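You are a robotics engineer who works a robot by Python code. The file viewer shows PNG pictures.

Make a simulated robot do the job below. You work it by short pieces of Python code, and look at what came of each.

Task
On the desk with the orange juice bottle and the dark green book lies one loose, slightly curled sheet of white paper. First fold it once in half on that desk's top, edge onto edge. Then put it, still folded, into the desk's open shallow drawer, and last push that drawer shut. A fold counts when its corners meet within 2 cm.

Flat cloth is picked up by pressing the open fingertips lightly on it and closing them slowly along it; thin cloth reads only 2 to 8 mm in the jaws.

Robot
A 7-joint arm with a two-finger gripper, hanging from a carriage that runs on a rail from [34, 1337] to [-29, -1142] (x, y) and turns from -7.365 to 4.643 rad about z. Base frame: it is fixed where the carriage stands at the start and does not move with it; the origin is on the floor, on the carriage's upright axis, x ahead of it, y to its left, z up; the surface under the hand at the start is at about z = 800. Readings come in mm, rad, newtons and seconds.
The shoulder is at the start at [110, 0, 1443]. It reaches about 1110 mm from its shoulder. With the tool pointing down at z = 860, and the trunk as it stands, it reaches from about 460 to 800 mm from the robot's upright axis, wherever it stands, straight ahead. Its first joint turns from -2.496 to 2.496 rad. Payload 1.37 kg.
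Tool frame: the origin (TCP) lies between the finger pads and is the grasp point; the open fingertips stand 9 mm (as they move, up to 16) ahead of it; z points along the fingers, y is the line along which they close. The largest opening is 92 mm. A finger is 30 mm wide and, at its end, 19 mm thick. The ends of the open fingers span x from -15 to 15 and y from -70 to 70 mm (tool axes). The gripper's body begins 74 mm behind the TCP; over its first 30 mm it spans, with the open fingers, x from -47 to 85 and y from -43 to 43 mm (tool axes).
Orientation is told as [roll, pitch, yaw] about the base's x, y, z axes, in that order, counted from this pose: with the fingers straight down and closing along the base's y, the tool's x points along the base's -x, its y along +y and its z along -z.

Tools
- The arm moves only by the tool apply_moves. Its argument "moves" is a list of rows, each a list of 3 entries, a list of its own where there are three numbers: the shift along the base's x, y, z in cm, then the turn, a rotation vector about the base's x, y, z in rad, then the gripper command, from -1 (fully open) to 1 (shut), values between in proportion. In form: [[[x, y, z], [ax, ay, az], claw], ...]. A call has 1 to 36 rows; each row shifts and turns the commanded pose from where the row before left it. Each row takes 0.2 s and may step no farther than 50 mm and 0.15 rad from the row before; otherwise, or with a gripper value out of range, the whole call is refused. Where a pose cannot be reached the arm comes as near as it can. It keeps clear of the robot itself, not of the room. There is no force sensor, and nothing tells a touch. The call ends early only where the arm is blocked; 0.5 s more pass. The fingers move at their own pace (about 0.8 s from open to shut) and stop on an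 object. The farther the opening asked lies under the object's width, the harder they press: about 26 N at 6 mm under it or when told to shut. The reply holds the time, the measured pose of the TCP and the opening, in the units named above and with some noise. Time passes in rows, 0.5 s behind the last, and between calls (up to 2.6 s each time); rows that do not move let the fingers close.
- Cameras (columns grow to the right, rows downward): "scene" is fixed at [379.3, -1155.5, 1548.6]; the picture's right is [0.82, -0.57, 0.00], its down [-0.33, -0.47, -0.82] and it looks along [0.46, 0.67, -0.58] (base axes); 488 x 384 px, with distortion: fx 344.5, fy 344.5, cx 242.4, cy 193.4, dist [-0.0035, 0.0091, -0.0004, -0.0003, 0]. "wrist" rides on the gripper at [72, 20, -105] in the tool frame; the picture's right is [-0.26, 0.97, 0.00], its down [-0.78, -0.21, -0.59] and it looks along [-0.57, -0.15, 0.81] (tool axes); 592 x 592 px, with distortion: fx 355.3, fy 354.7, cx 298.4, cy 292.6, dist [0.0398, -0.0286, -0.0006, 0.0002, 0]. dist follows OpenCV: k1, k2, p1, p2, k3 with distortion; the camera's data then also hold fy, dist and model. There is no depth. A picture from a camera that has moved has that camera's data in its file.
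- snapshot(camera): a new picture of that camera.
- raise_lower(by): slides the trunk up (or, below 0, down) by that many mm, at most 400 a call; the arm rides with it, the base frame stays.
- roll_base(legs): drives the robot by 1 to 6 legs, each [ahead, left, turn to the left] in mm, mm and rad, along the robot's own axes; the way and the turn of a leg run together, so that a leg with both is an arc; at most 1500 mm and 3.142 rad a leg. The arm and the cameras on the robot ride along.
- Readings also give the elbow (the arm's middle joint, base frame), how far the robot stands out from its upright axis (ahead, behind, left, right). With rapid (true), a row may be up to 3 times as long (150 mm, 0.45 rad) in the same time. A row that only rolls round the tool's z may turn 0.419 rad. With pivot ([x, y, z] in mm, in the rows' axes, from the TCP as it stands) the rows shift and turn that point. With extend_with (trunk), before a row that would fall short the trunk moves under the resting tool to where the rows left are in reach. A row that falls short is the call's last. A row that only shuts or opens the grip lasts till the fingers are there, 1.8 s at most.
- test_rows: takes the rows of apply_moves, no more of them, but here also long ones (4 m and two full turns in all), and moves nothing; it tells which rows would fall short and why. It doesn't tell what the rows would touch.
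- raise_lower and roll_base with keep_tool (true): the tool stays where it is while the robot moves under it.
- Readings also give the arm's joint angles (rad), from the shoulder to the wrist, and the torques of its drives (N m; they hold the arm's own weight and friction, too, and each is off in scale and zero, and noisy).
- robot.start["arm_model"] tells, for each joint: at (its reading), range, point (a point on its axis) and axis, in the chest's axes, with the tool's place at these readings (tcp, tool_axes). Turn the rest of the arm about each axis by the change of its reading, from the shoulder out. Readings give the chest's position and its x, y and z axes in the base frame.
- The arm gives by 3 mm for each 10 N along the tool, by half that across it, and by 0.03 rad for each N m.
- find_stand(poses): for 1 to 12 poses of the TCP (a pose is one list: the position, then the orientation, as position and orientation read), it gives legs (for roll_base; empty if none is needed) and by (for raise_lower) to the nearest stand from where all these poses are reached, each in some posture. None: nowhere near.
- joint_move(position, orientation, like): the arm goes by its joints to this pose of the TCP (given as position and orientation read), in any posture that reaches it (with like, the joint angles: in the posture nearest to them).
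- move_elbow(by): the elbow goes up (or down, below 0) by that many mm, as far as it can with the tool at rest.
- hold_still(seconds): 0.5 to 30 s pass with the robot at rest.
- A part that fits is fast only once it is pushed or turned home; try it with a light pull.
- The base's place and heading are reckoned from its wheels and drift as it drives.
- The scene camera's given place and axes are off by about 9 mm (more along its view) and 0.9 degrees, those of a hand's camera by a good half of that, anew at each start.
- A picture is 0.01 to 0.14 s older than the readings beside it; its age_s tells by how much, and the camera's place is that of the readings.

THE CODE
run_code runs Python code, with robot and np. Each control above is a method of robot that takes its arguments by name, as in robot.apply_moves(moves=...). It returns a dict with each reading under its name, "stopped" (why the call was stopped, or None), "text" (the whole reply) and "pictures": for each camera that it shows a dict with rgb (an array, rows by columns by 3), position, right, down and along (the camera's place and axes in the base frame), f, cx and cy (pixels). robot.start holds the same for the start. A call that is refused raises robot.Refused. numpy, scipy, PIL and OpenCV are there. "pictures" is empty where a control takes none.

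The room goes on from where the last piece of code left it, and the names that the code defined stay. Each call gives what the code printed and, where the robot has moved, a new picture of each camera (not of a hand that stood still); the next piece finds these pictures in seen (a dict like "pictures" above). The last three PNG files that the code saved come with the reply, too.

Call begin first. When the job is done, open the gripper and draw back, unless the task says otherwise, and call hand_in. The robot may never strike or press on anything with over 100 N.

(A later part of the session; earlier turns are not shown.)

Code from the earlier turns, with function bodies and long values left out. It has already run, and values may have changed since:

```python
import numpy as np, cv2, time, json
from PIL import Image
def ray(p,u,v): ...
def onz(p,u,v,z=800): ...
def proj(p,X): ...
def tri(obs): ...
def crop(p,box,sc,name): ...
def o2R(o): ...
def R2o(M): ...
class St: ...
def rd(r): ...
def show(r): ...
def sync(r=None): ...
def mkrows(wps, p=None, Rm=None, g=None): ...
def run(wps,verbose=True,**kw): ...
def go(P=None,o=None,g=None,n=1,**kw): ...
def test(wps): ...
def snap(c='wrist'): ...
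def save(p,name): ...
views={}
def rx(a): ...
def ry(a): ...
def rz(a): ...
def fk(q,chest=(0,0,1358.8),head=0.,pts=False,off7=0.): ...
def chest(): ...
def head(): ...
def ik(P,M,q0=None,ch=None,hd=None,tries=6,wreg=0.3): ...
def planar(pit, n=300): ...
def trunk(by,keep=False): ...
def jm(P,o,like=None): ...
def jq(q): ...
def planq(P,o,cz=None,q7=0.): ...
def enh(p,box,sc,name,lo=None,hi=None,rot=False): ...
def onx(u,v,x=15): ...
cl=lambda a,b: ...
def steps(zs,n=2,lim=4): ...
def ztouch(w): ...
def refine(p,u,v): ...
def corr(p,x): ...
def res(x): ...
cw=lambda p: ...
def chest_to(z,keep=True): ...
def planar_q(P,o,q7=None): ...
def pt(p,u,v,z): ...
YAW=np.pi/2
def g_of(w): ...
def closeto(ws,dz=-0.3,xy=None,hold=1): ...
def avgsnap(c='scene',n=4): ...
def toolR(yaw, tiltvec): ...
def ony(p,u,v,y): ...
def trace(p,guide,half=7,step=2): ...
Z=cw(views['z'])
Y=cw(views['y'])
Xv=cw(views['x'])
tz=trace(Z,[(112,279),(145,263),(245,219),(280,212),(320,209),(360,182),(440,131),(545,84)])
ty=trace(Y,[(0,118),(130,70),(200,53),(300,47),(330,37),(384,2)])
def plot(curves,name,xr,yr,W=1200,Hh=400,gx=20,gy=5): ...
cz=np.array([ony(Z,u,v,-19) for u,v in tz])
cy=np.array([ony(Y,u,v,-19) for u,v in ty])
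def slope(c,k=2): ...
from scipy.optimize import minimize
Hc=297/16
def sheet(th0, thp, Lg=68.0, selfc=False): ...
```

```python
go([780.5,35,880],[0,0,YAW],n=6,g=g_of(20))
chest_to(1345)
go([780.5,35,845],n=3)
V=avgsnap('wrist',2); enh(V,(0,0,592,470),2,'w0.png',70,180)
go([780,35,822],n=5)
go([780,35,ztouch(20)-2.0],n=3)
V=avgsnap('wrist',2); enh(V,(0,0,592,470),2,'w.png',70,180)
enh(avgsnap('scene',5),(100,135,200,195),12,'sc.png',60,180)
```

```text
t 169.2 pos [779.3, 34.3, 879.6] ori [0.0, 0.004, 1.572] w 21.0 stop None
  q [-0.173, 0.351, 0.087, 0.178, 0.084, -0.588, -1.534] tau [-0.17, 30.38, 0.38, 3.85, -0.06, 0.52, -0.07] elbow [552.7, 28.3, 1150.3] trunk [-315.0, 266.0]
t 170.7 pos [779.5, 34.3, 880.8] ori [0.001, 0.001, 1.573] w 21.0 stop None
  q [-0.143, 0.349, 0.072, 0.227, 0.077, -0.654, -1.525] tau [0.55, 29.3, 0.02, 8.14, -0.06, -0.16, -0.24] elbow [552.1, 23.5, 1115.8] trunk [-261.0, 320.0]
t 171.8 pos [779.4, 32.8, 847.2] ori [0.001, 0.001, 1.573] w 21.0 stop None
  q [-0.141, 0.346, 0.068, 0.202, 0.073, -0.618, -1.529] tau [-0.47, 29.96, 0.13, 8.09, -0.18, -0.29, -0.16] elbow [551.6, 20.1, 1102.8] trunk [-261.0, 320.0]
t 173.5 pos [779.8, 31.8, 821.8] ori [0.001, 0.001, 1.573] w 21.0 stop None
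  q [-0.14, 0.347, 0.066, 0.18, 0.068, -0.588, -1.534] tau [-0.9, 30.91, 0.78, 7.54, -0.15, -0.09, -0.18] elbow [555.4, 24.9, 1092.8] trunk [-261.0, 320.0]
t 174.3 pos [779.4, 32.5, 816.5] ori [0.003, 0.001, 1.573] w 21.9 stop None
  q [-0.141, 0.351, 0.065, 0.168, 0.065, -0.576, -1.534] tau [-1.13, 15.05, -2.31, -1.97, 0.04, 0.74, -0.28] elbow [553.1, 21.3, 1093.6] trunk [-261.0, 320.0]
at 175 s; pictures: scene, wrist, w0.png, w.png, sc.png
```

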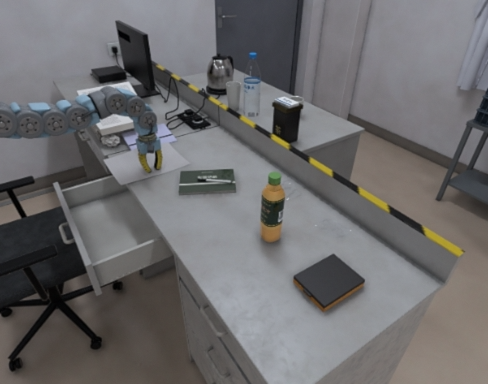

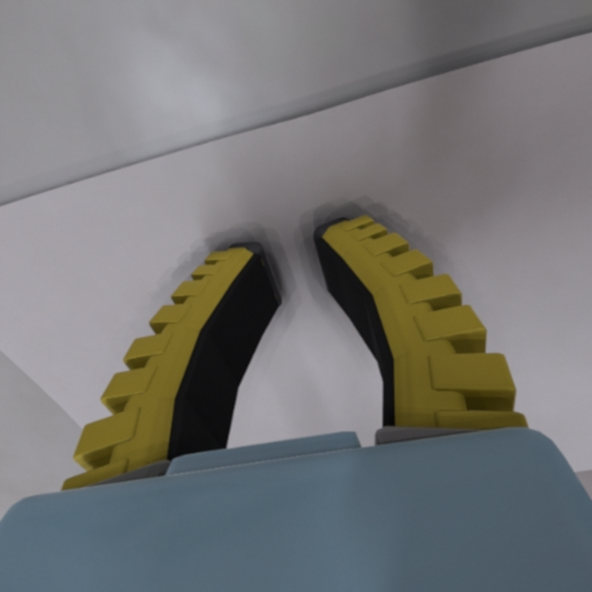

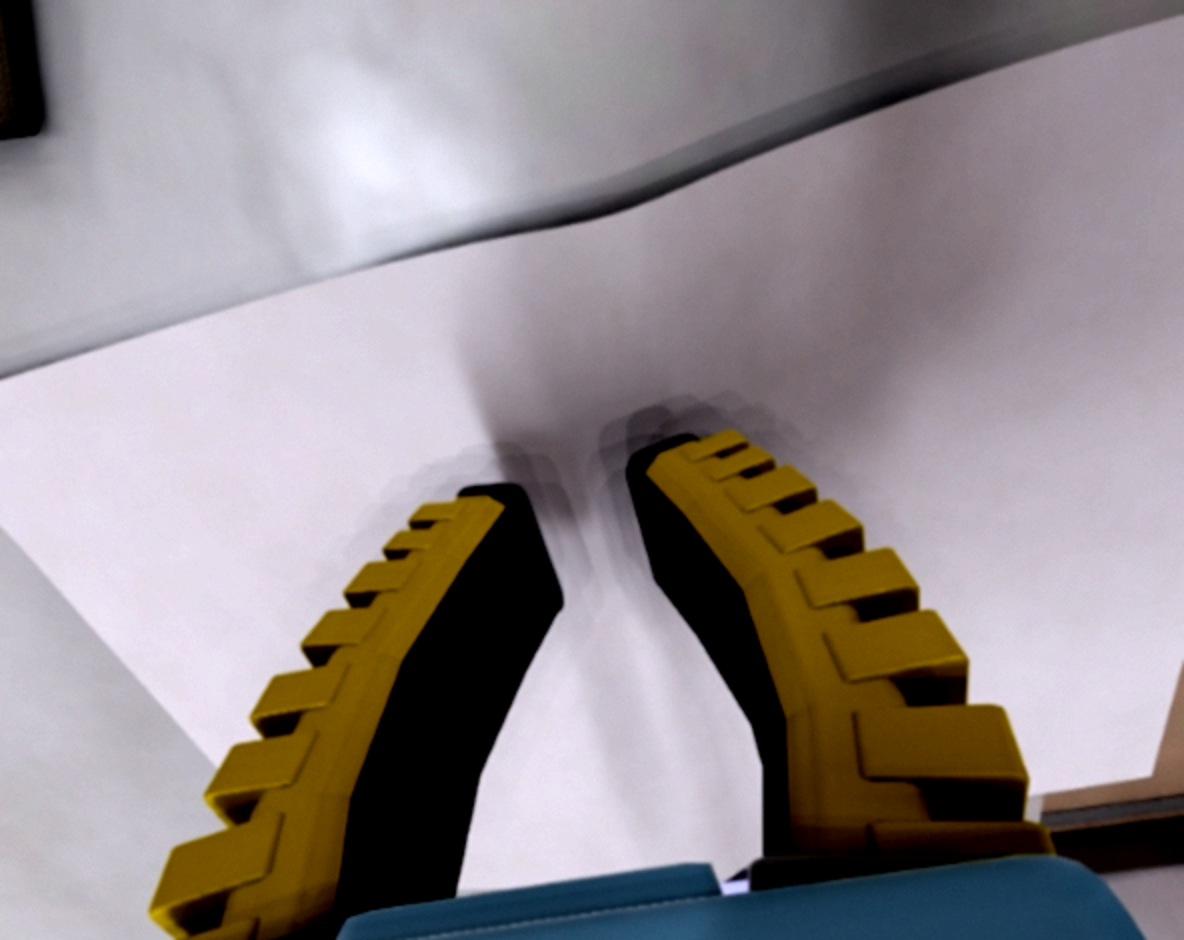

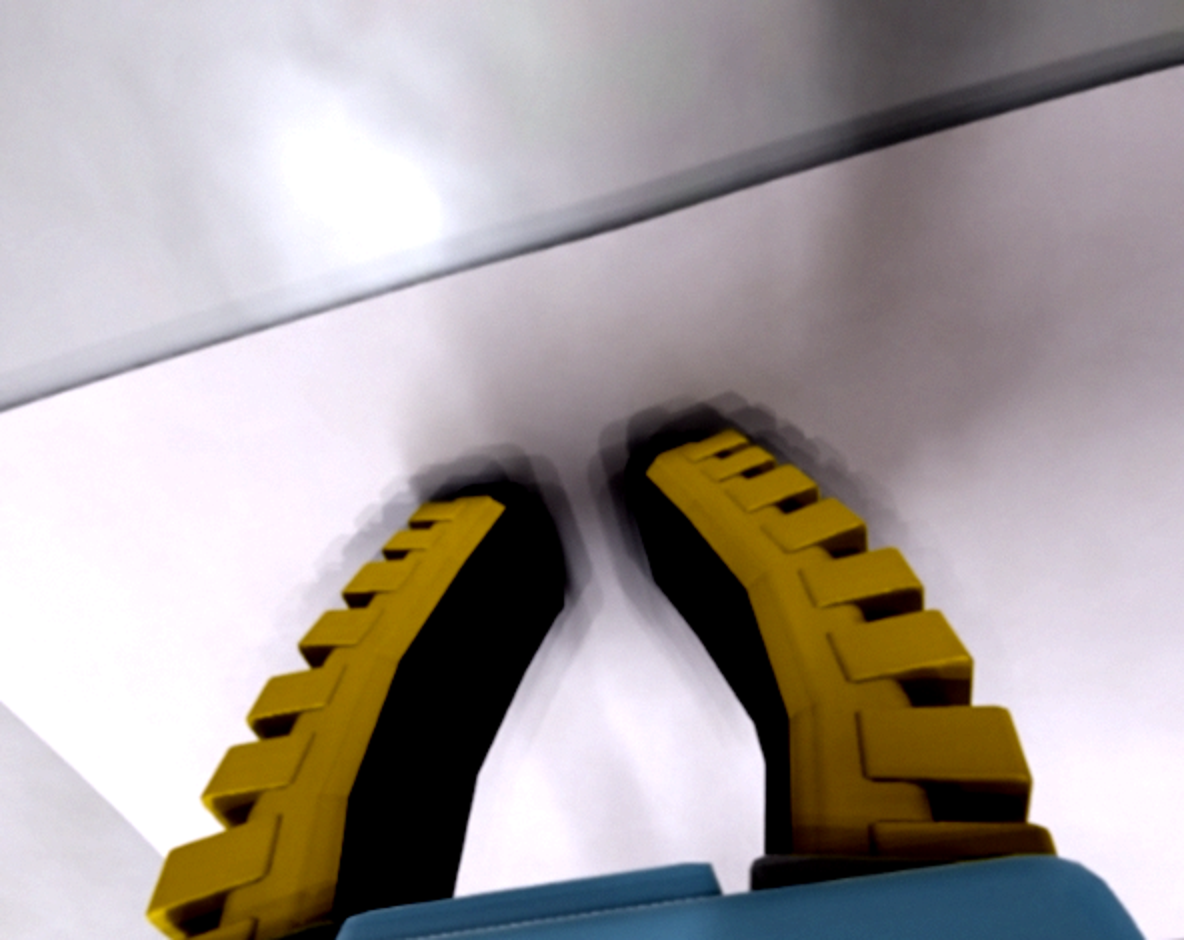

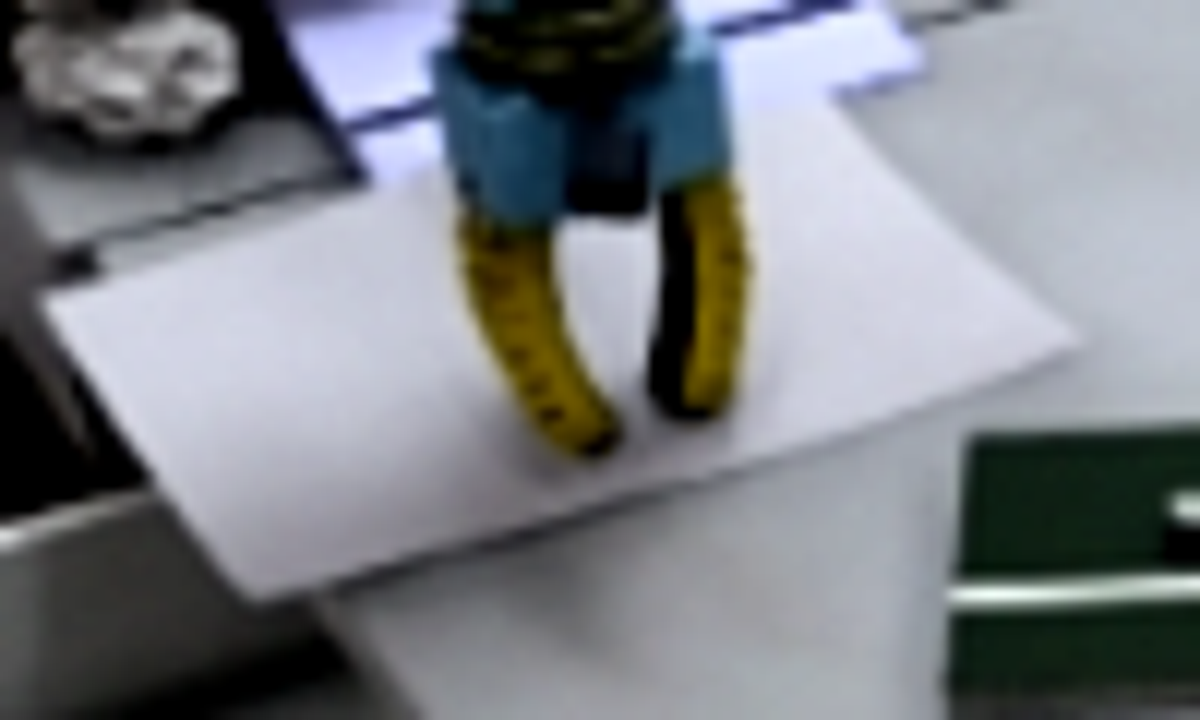

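```python
closeto([16,12],dz=-2.0)
V=avgsnap('wrist',2); enh(V,(0,0,592,470),2,'w.png',70,180)
enh(avgsnap('scene',5),(100,135,200,195),12,'sc.png',60,180)
```

```text
t 176.2 pos [779.5, 32.9, 814.8] ori [0.006, 0.001, 1.574] w 13.8 stop None
  q [-0.141, 0.353, 0.065, 0.164, 0.065, -0.574, -1.534] tau [-1.73, 9.7, -1.44, -5.65, -0.04, 0.54, -0.11] elbow [554.8, 23.4, 1095.1] trunk [-261.0, 320.0]
at 176 s; pictures: scene, wrist, w.png, sc.png
```

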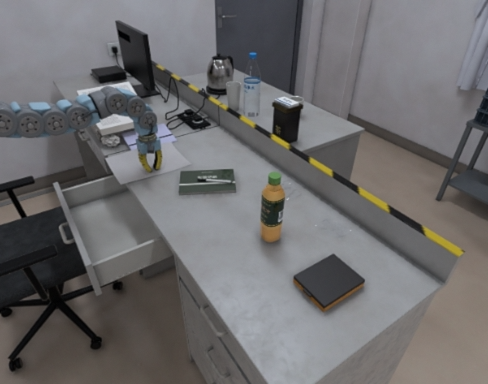

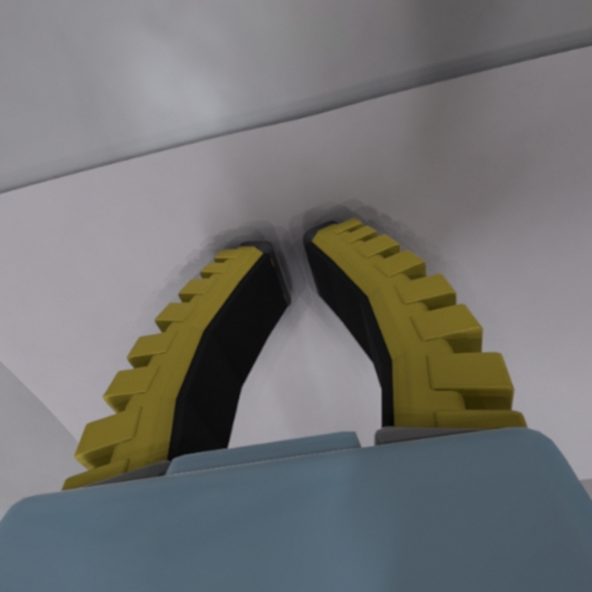

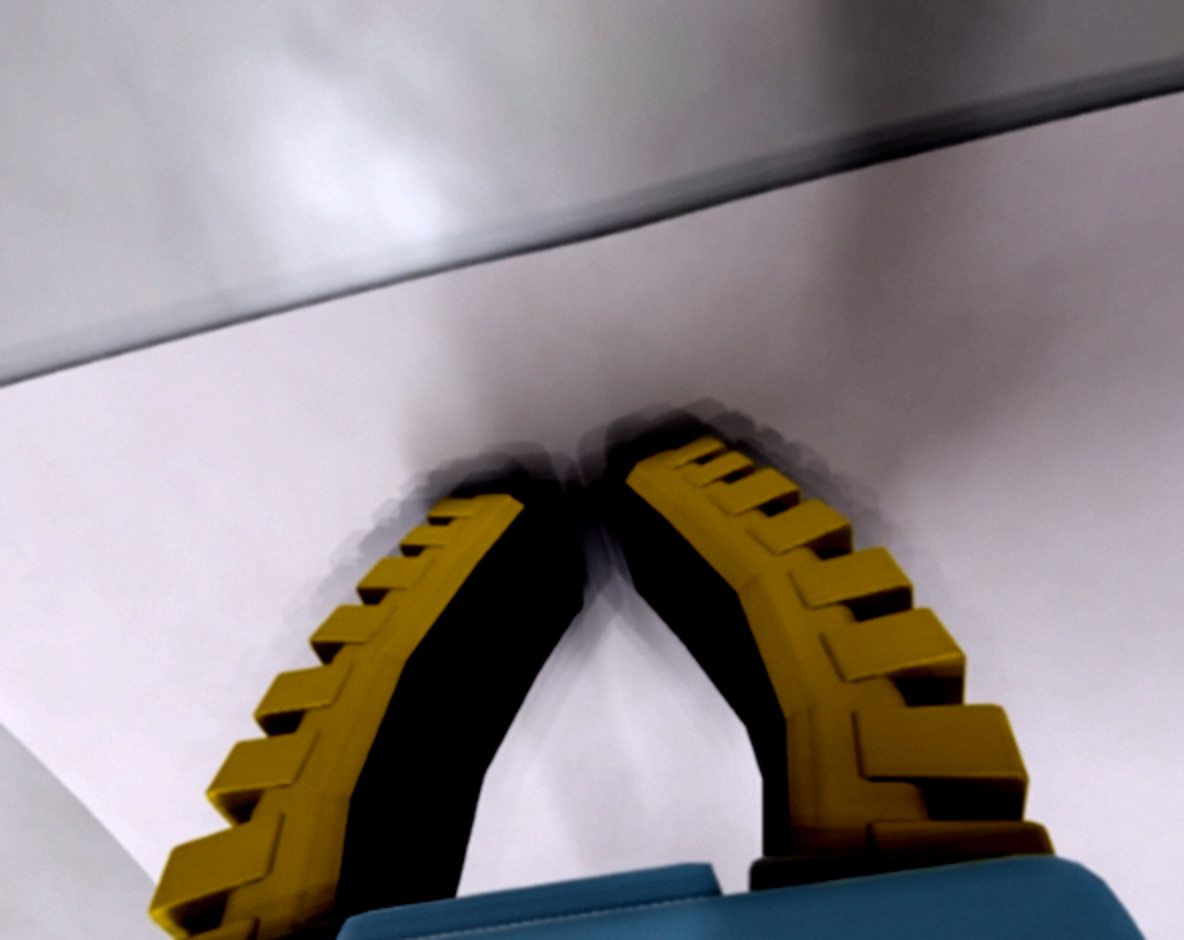

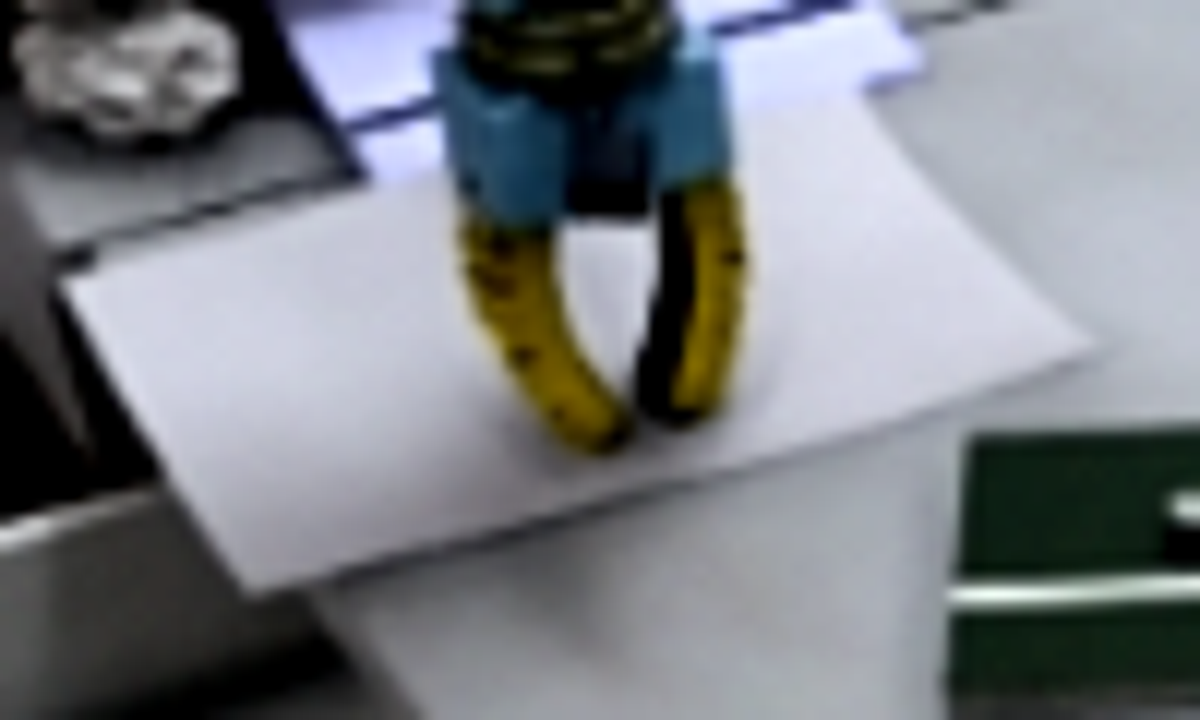

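```python
go([780,35,830],n=4)
go([780,40,880],n=3,g=1)
chest_to(1400)
go([778,60,940],n=4)
views['top']=avgsnap('wrist',2); enh(views['top'],(0,0,592,470),2,'w0.png',70,180)
go([775,-70,895],toolR(YAW-0.15,[0.45,0,0]),n=8)
views['side']=avgsnap('wrist',2); enh(views['side'],(0,0,592,470),2,'w.png',70,180)
```

```text
t 177.6 pos [779.2, 33.9, 829.4] ori [0.003, 0.0, 1.571] w 12.8 stop None
  q [-0.14, 0.349, 0.065, 0.183, 0.066, -0.595, -1.531] tau [-0.04, 29.65, -0.09, 8.11, -0.17, -0.03, -0.12] elbow [554.3, 23.4, 1096.3] trunk [-261.0, 320.0]
t 179.4 pos [780.2, 38.5, 882.1] ori [0.003, 0.002, 1.571] w 0.1 stop None
  q [-0.141, 0.351, 0.065, 0.227, 0.066, -0.654, -1.518] tau [0.25, 29.55, -0.25, 7.49, -0.06, -0.2, -0.15] elbow [554.9, 25.7, 1116.5] trunk [-261.0, 320.0]
t 180.9 pos [780.8, 37.3, 881.0] ori [0.001, 0.002, 1.571] w 0.1 stop None
  q [-0.18, 0.353, 0.087, 0.175, 0.086, -0.588, -1.529] tau [-0.07, 29.86, -0.84, 5.1, -0.08, 0.22, -0.27] elbow [550.7, 28.5, 1152.4] trunk [-316.0, 265.0]
t 182.2 pos [780.5, 57.1, 940.4] ori [0.003, 0.002, 1.571] w 0.1 stop None
  q [-0.19, 0.354, 0.08, 0.227, 0.082, -0.658, -1.491] tau [-0.51, 29.23, 0.21, 7.73, -0.22, -0.18, -0.14] elbow [554.6, 40.5, 1173.5] trunk [-316.0, 265.0]
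t 184.2 pos [775.7, -72.9, 895.4] ori [0.075, -0.449, 1.402] w 0.1 stop None
  q [0.188, 0.419, 0.077, 0.061, 0.473, -0.552, -1.752] tau [-1.23, 32.17, -0.26, 4.61, 0.77, 0.21, -0.08] elbow [563.7, -134.7, 1192.0] trunk [-316.0, 265.0]
at 184 s; pictures: scene, wrist, w0.png, w.png
```

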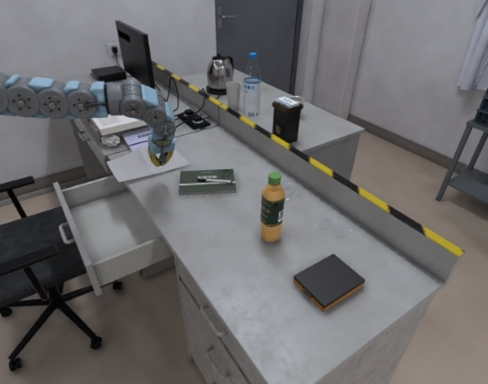

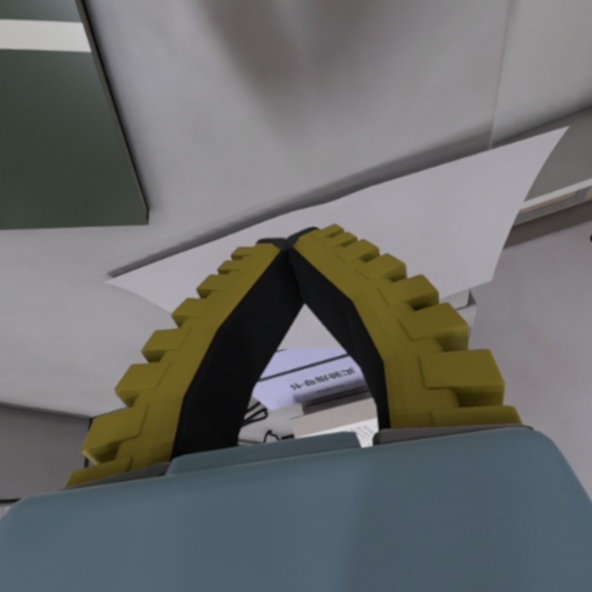

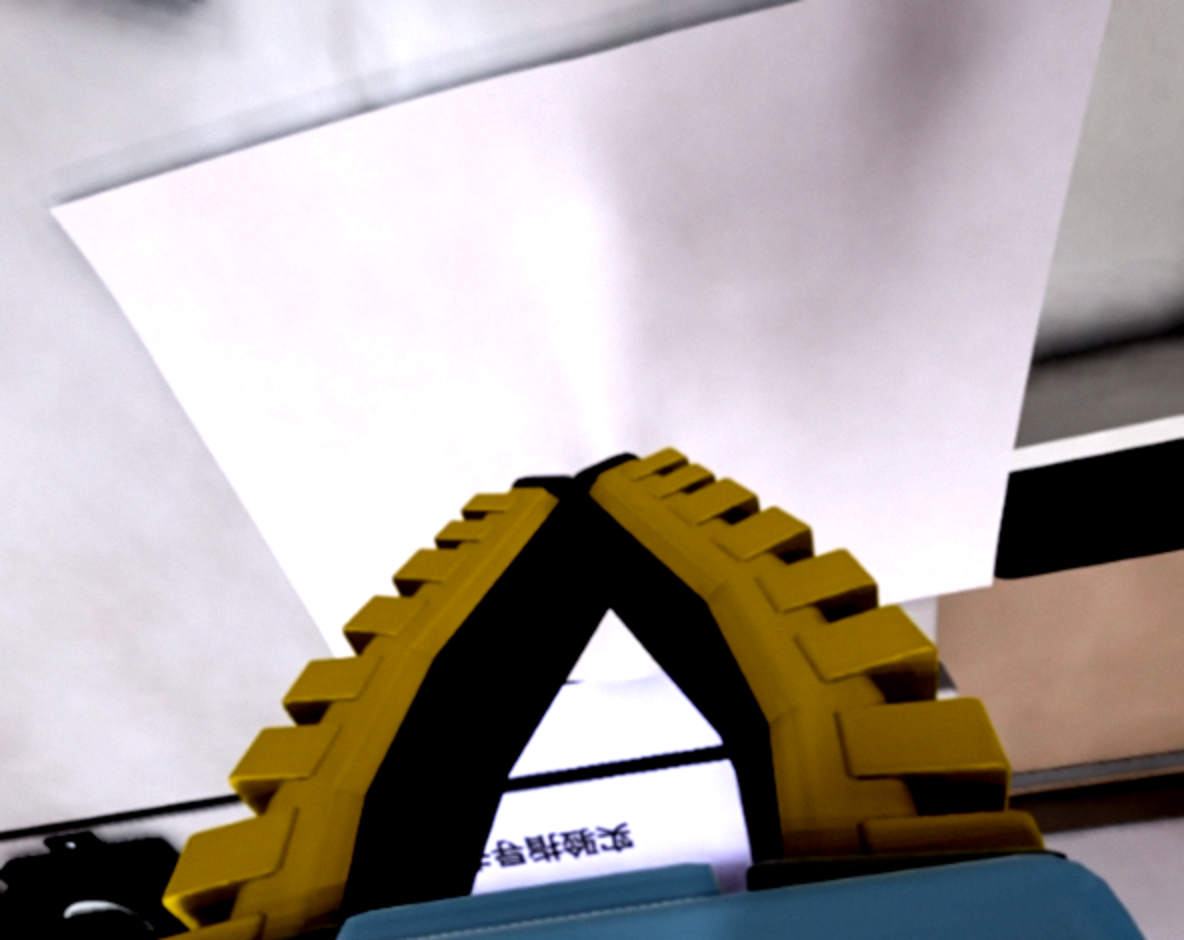

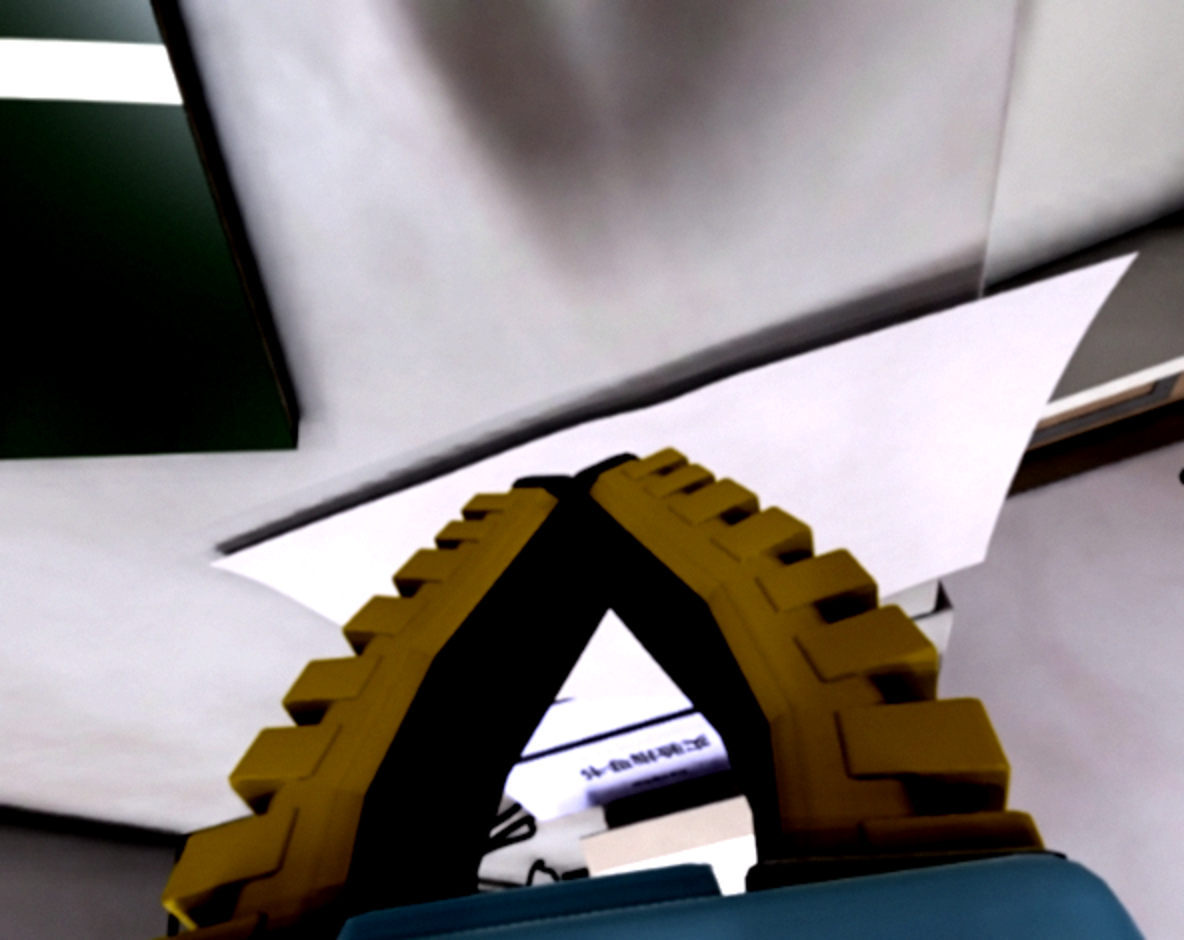

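```python
T,Sd=cw(views['top']),cw(views['side'])
def tri2(*obs): 
    X,e=tri([(p,)+refine(p,u,v) for p,u,v in obs]); return X.round(1),e
print('far -y',tri2((T,25,104),(Sd,105,282)))
print('near +y',tri2((T,496,292),(Sd,492,281)))
print([onz(Sd,568.5,126,z).round(1) for z in (810,815,820,825)])
print([onz(T,u/2,v/2,z).round(1) for u,v,z in [(580,58,812),(800,0,816),(1110,0,812),(1050,270,803),(1012,450,803),(130,320,803),(240,505,802),(335,655,803)]])
```

```text
far -y (array([924.9, -22.3, 807.3]), [1.4, 1.4])
near +y (array([644.7, 198.5, 801.3]), [1.0, 1.0])
[array([623.3,   3.8, 810. ]), array([627.3,  -2.3, 815. ]), array([631.3,  -8.4, 820. ]), array([635.3, -14.5, 825. ])]
[array([764.8, -16.9, 812. ]), array([709., -14., 816.]), array([631.7,   5.6, 812. ]), array([636.1,  73.2, 803. ]), array([643. , 135.1, 803. ]), array([926.2,  11.9, 803. ]), array([929.7,  82.9, 802. ]), array([929.5, 161.9, 803. ])]
at 184 s; pictures: none, as the robot has not moved
```

```python
YW=YAW-np.radians(3.2)
go([784.5,88,880],[0,0,YW],g=-1,n=8)
chest_to(1345)
go([784.5,88,822],n=4)
go([784.5,88,808],n=4)
closeto([88,84,80,76],dz=-0.5)
V=avgsnap('wrist',2); enh(V,(0,0,592,470),2,'w0.png',70,180)
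go([784.5,88,840],n=10)
enh(avgsnap('scene',5),(100,135,200,195),12,'sc.png',60,180)
```

```text
t 186.3 pos [784.3, 88.9, 880.2] ori [-0.002, 0.0, 1.514] w 92.0 stop None
  q [-0.188, 0.372, 0.042, 0.147, 0.038, -0.567, -1.396] tau [0.02, 31.94, -0.06, 6.66, -0.04, 0.18, -0.2] elbow [558.5, 58.8, 1165.8] trunk [-316.0, 265.0]
t 187.8 pos [784.8, 88.6, 880.2] ori [-0.002, 0.0, 1.514] w 92.0 stop None
  q [-0.194, 0.367, 0.049, 0.202, 0.047, -0.637, -1.393] tau [-0.73, 29.34, -0.93, 9.09, -0.12, -0.13, -0.24] elbow [559.7, 58.6, 1125.0] trunk [-261.0, 320.0]
t 189.0 pos [784.7, 88.6, 821.9] ori [0.0, 0.0, 1.514] w 92.0 stop None
  q [-0.188, 0.372, 0.042, 0.141, 0.038, -0.562, -1.396] tau [-0.82, 31.48, -0.86, 5.52, -0.01, 0.16, -0.1] elbow [560.9, 64.4, 1107.5] trunk [-261.0, 320.0]
t 189.9 pos [785.6, 88.1, 809.9] ori [-0.002, 0.0, 1.514] w 91.6 stop None
  q [-0.188, 0.377, 0.04, 0.124, 0.035, -0.543, -1.398] tau [-0.03, 13.3, -1.83, -4.69, -0.14, 0.37, -0.15] elbow [558.9, 62.5, 1105.9] trunk [-261.0, 320.0]
t 192.0 pos [785.9, 88.2, 814.6] ori [0.0, 0.0, 1.514] w 75.2 stop None
  q [-0.188, 0.375, 0.04, 0.131, 0.035, -0.55, -1.398] tau [0.5, 18.41, -0.96, -1.2, -0.15, -0.73, -0.14] elbow [563.3, 61.9, 1106.4] trunk [-261.0, 320.0]
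t 195.2 pos [786.8, 88.0, 841.6] ori [-0.003, 0.0, 1.514] w 76.1 stop None
  q [-0.187, 0.368, 0.04, 0.164, 0.038, -0.586, -1.395] tau [-0.22, 28.62, -0.43, 7.89, -0.16, -0.19, -0.31] elbow [561.4, 59.4, 1111.6] trunk [-261.0, 320.0]
at 195 s; pictures: scene, wrist, w0.png, sc.png
```

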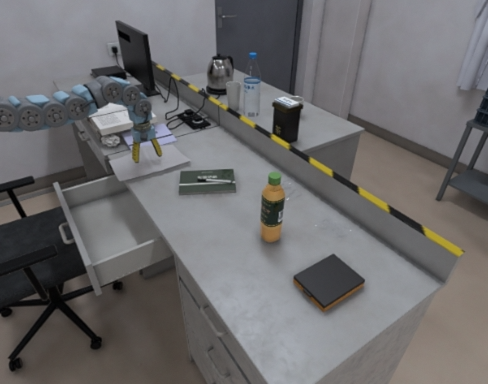

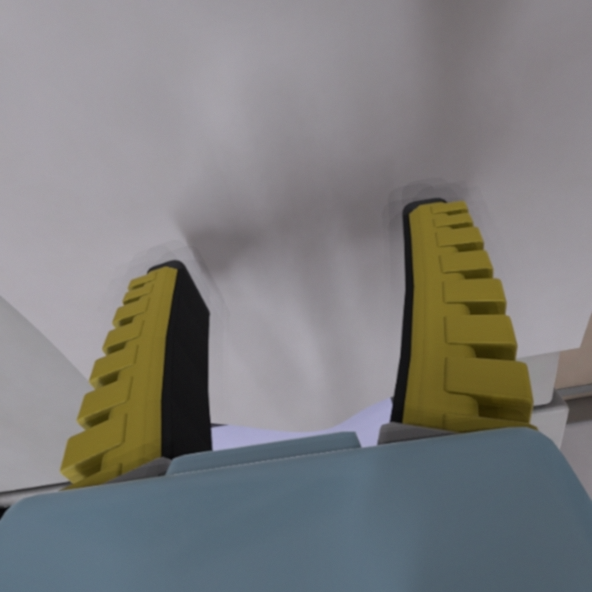

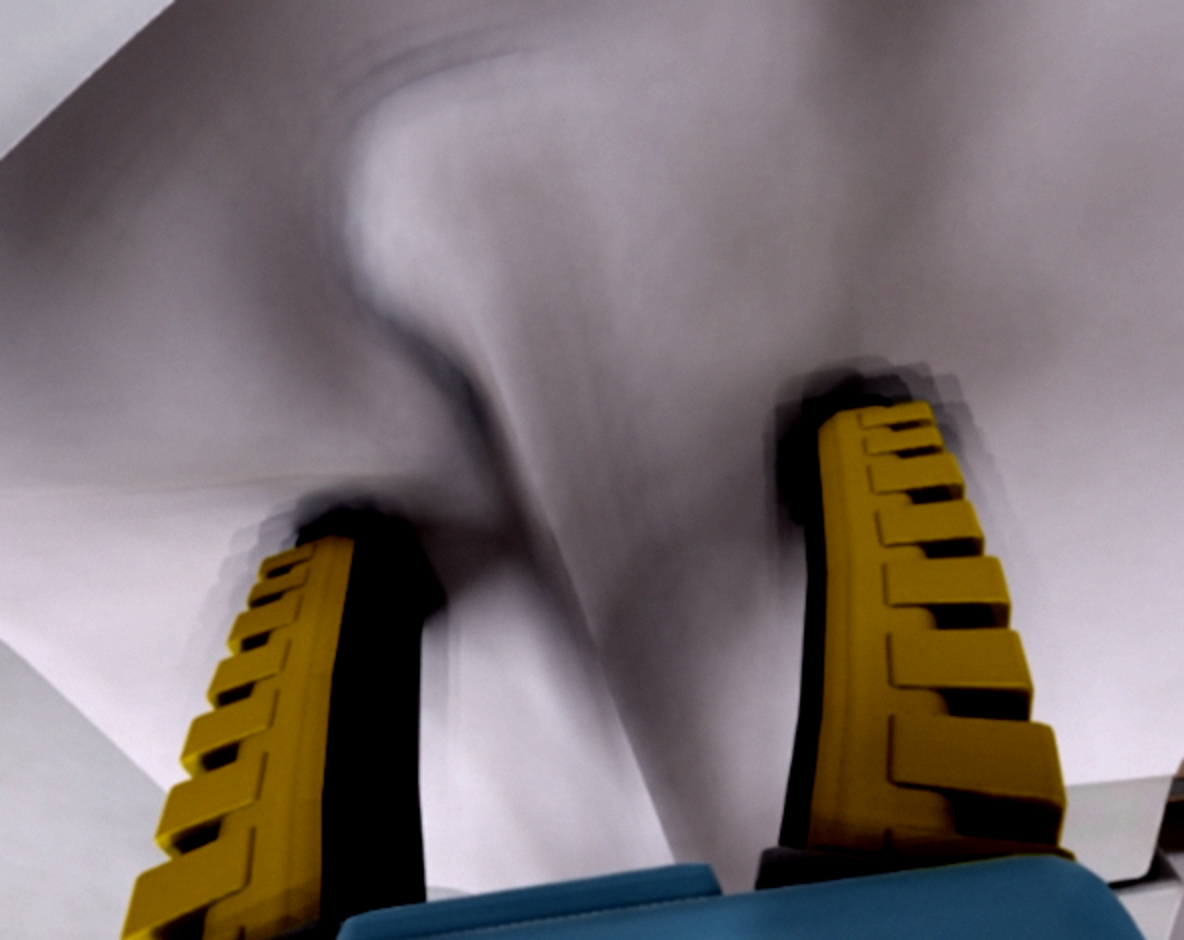

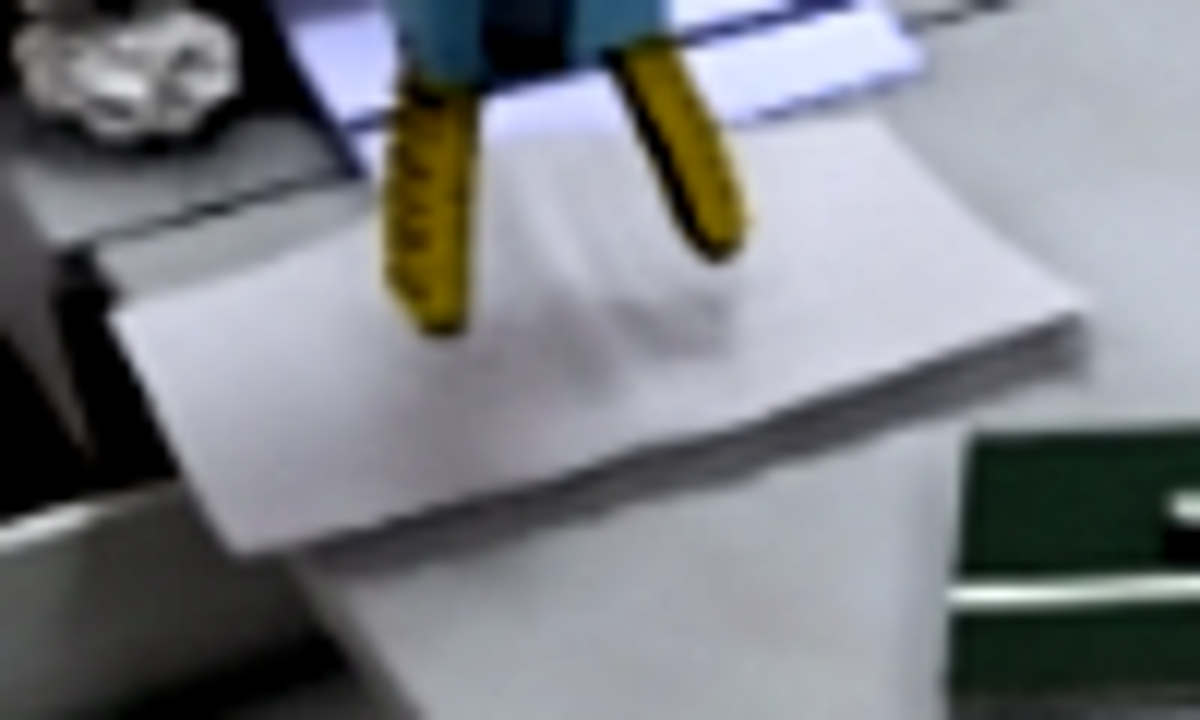

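```python
def look(xc=780):
    go([xc,40,885],[0,0,YAW],n=5,g=-1,verbose=False)
    chest_to(1400)
    go([xc,45,940],n=4,verbose=False)
    views['top']=avgsnap('wrist',2); enh(views['top'],(0,0,592,470),2,'w0.png',70,180)
    go([xc-5,-70,895],toolR(YAW-0.15,[0.45,0,0]),n=8,verbose=False)
    views['side']=avgsnap('wrist',2); enh(views['side'],(0,0,592,470),2,'w.png',70,180)
    return cw(views['top']),cw(views['side'])
T,Sd=look()
```

```text
t 198.1 pos [781.3, 39.6, 885.9] ori [-0.002, -0.002, 1.567] w 92.0 stop None
  q [-0.175, 0.351, 0.086, 0.183, 0.087, -0.599, -1.522] tau [0.34, 30.41, 0.4, 7.08, -0.18, 0.1, -0.24] elbow [553.8, 29.9, 1150.5] trunk [-317.0, 264.0]
at 201 s; pictures: scene, wrist, w0.png, w.png
```

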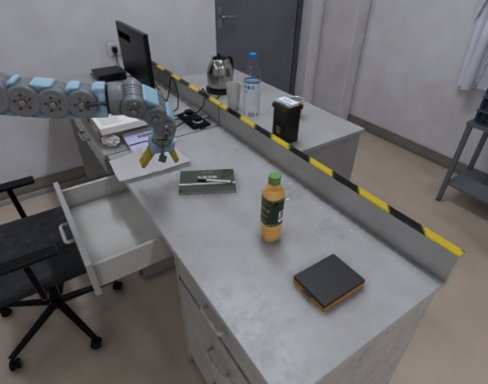

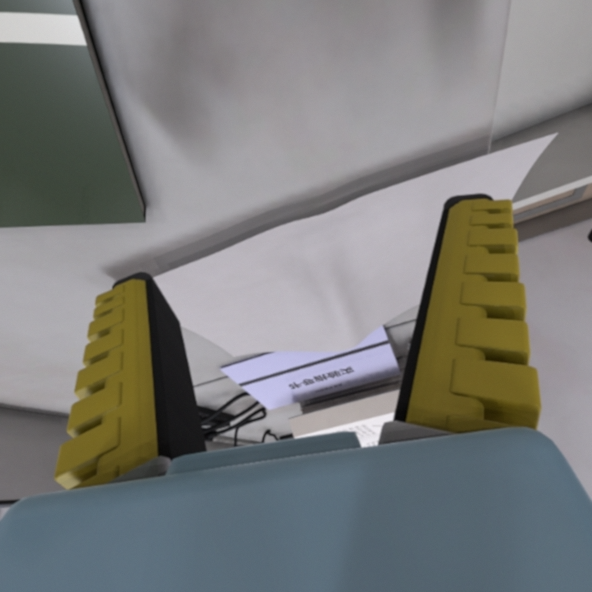

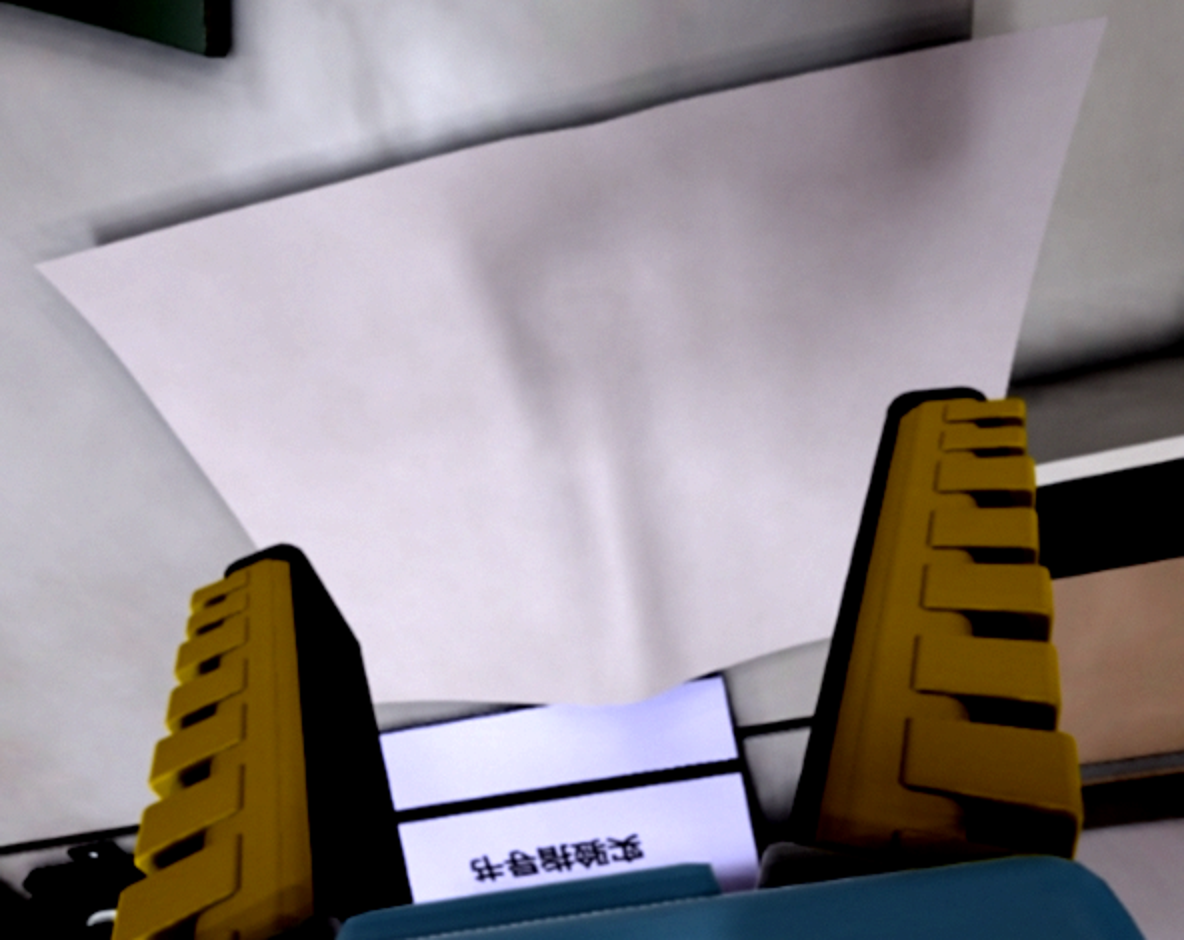

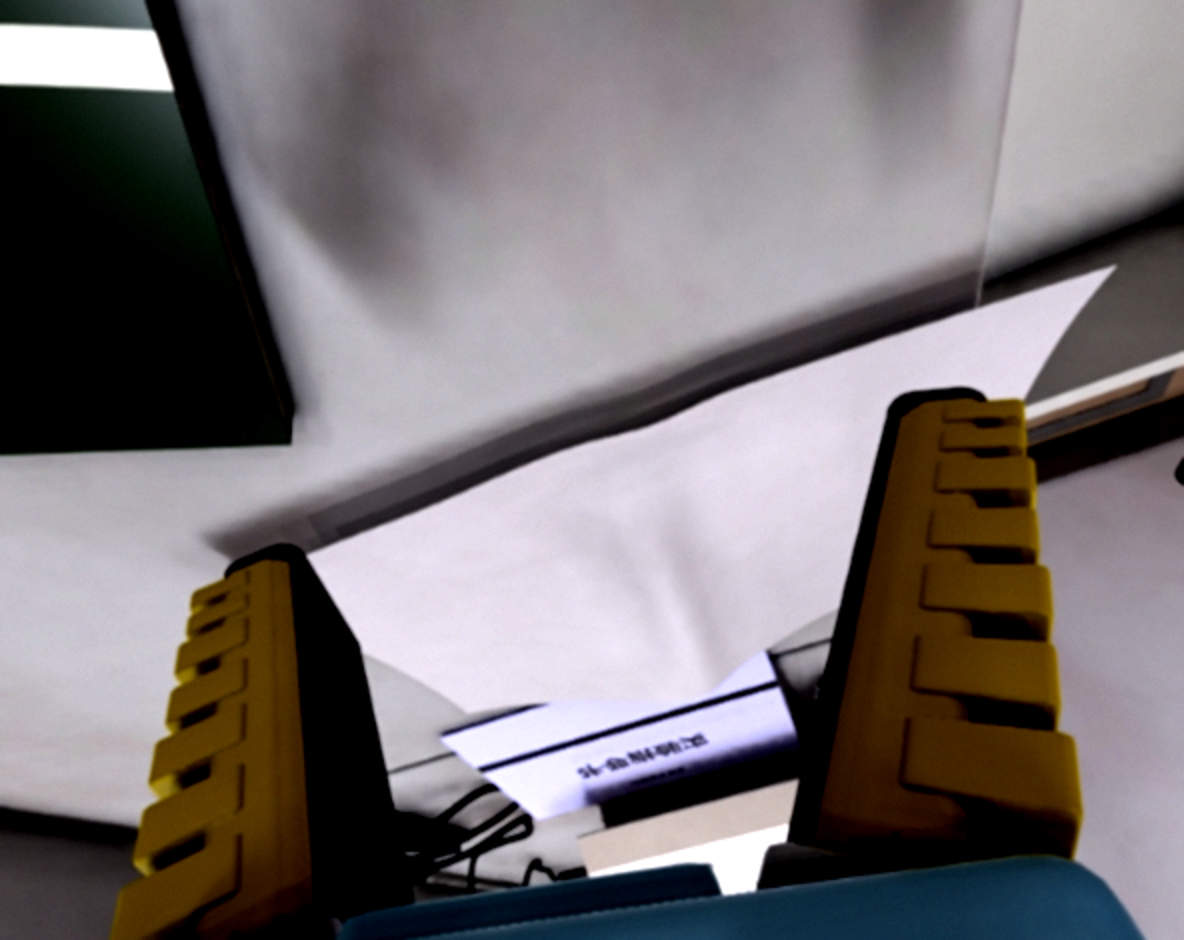

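```python
print('near -y',tri2((T,552.5,8.5),(Sd,557.5,132.5)))
print('kink',tri([(T,297,62),(Sd,322,213)]))
print('far -y',[onz(T,17.5,133,z).round(1) for z in (815,820,825)])
print('ridge',[onz(T,u/2,v/2,z).round(1) for u,v,z in [(597,440,812),(612,560,817),(628,700,822)]])
print('far edge',[onz(T,u/2,v/2,z).round(1) for u,v,z in [(110,345,806),(180,445,802),(250,545,801)]],'near',[onz(T,u/2,v/2,z).round(1) for u,v,z in [(1050,200,806),(1008,390,802)]])
```

```text
near -y (array([633. ,  -1.7, 817.2]), [0.9, 0.9])
kink (array([764.28 , -12.889, 816.712]), [0.2, 0.2])
far -y [array([936. , -21.9, 815. ]), array([932.2, -22. , 820. ]), array([928.4, -22.1, 825. ])]
ridge [array([787.8,  77.6, 812. ]), array([794.7, 125.5, 817. ]), array([805.9, 196.5, 822. ])]
far edge [array([936.1,   5.5, 806. ]), array([938.1,  44.1, 802. ]), array([937.8,  90.2, 801. ])] near [array([638.5,  42. , 806. ]), array([644.8, 102.2, 802. ])]
at 201 s; pictures: none, as the robot has not moved
```

```python
YW=YAW-np.radians(4)
go([781.5,2,880],[0,0,YW],n=7,g=g_of(36))
chest_to(1345)
go([781.5,2,845],n=3)
go([781.5,2,820],n=8)
V=avgsnap('wrist',2); enh(V,(0,0,592,470),2,'w0.png',70,180)
enh(avgsnap('scene',5),(100,135,200,195),12,'sc.png',60,180)
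```

```text
t 203.3 pos [783.4, -1.0, 882.3] ori [-0.003, -0.003, 1.499] w 36.7 stop None
  q [-0.115, 0.353, 0.084, 0.178, 0.087, -0.592, -1.511] tau [0.3, 30.97, -1.56, 7.73, 0.03, 0.2, -0.19] elbow [553.6, 0.8, 1149.6] trunk [-317.0, 264.0]
t 204.8 pos [783.1, 0.4, 882.5] ori [-0.001, -0.003, 1.499] w 36.7 stop None
  q [-0.115, 0.353, 0.089, 0.22, 0.098, -0.648, -1.503] tau [-0.99, 30.76, 0.13, 7.94, -0.12, 0.0, -0.22] elbow [555.7, 2.3, 1119.5] trunk [-265.0, 316.0]
t 205.8 pos [783.2, 1.1, 846.5] ori [0.003, -0.004, 1.5] w 36.7 stop None
  q [-0.115, 0.353, 0.086, 0.188, 0.091, -0.607, -1.51] tau [-0.1, 32.47, 0.12, 5.13, -0.08, 0.23, -0.16] elbow [556.2, 2.6, 1108.4] trunk [-265.0, 316.0]
t 207.7 pos [783.1, 0.5, 821.8] ori [0.001, -0.004, 1.5] w 36.7 stop None
  q [-0.113, 0.356, 0.082, 0.162, 0.084, -0.574, -1.517] tau [-0.03, 30.08, 0.65, 7.0, -0.12, 0.12, -0.09] elbow [556.7, 2.1, 1100.5] trunk [-265.0, 316.0]
at 208 s; pictures: scene, wrist, w0.png, sc.png
```

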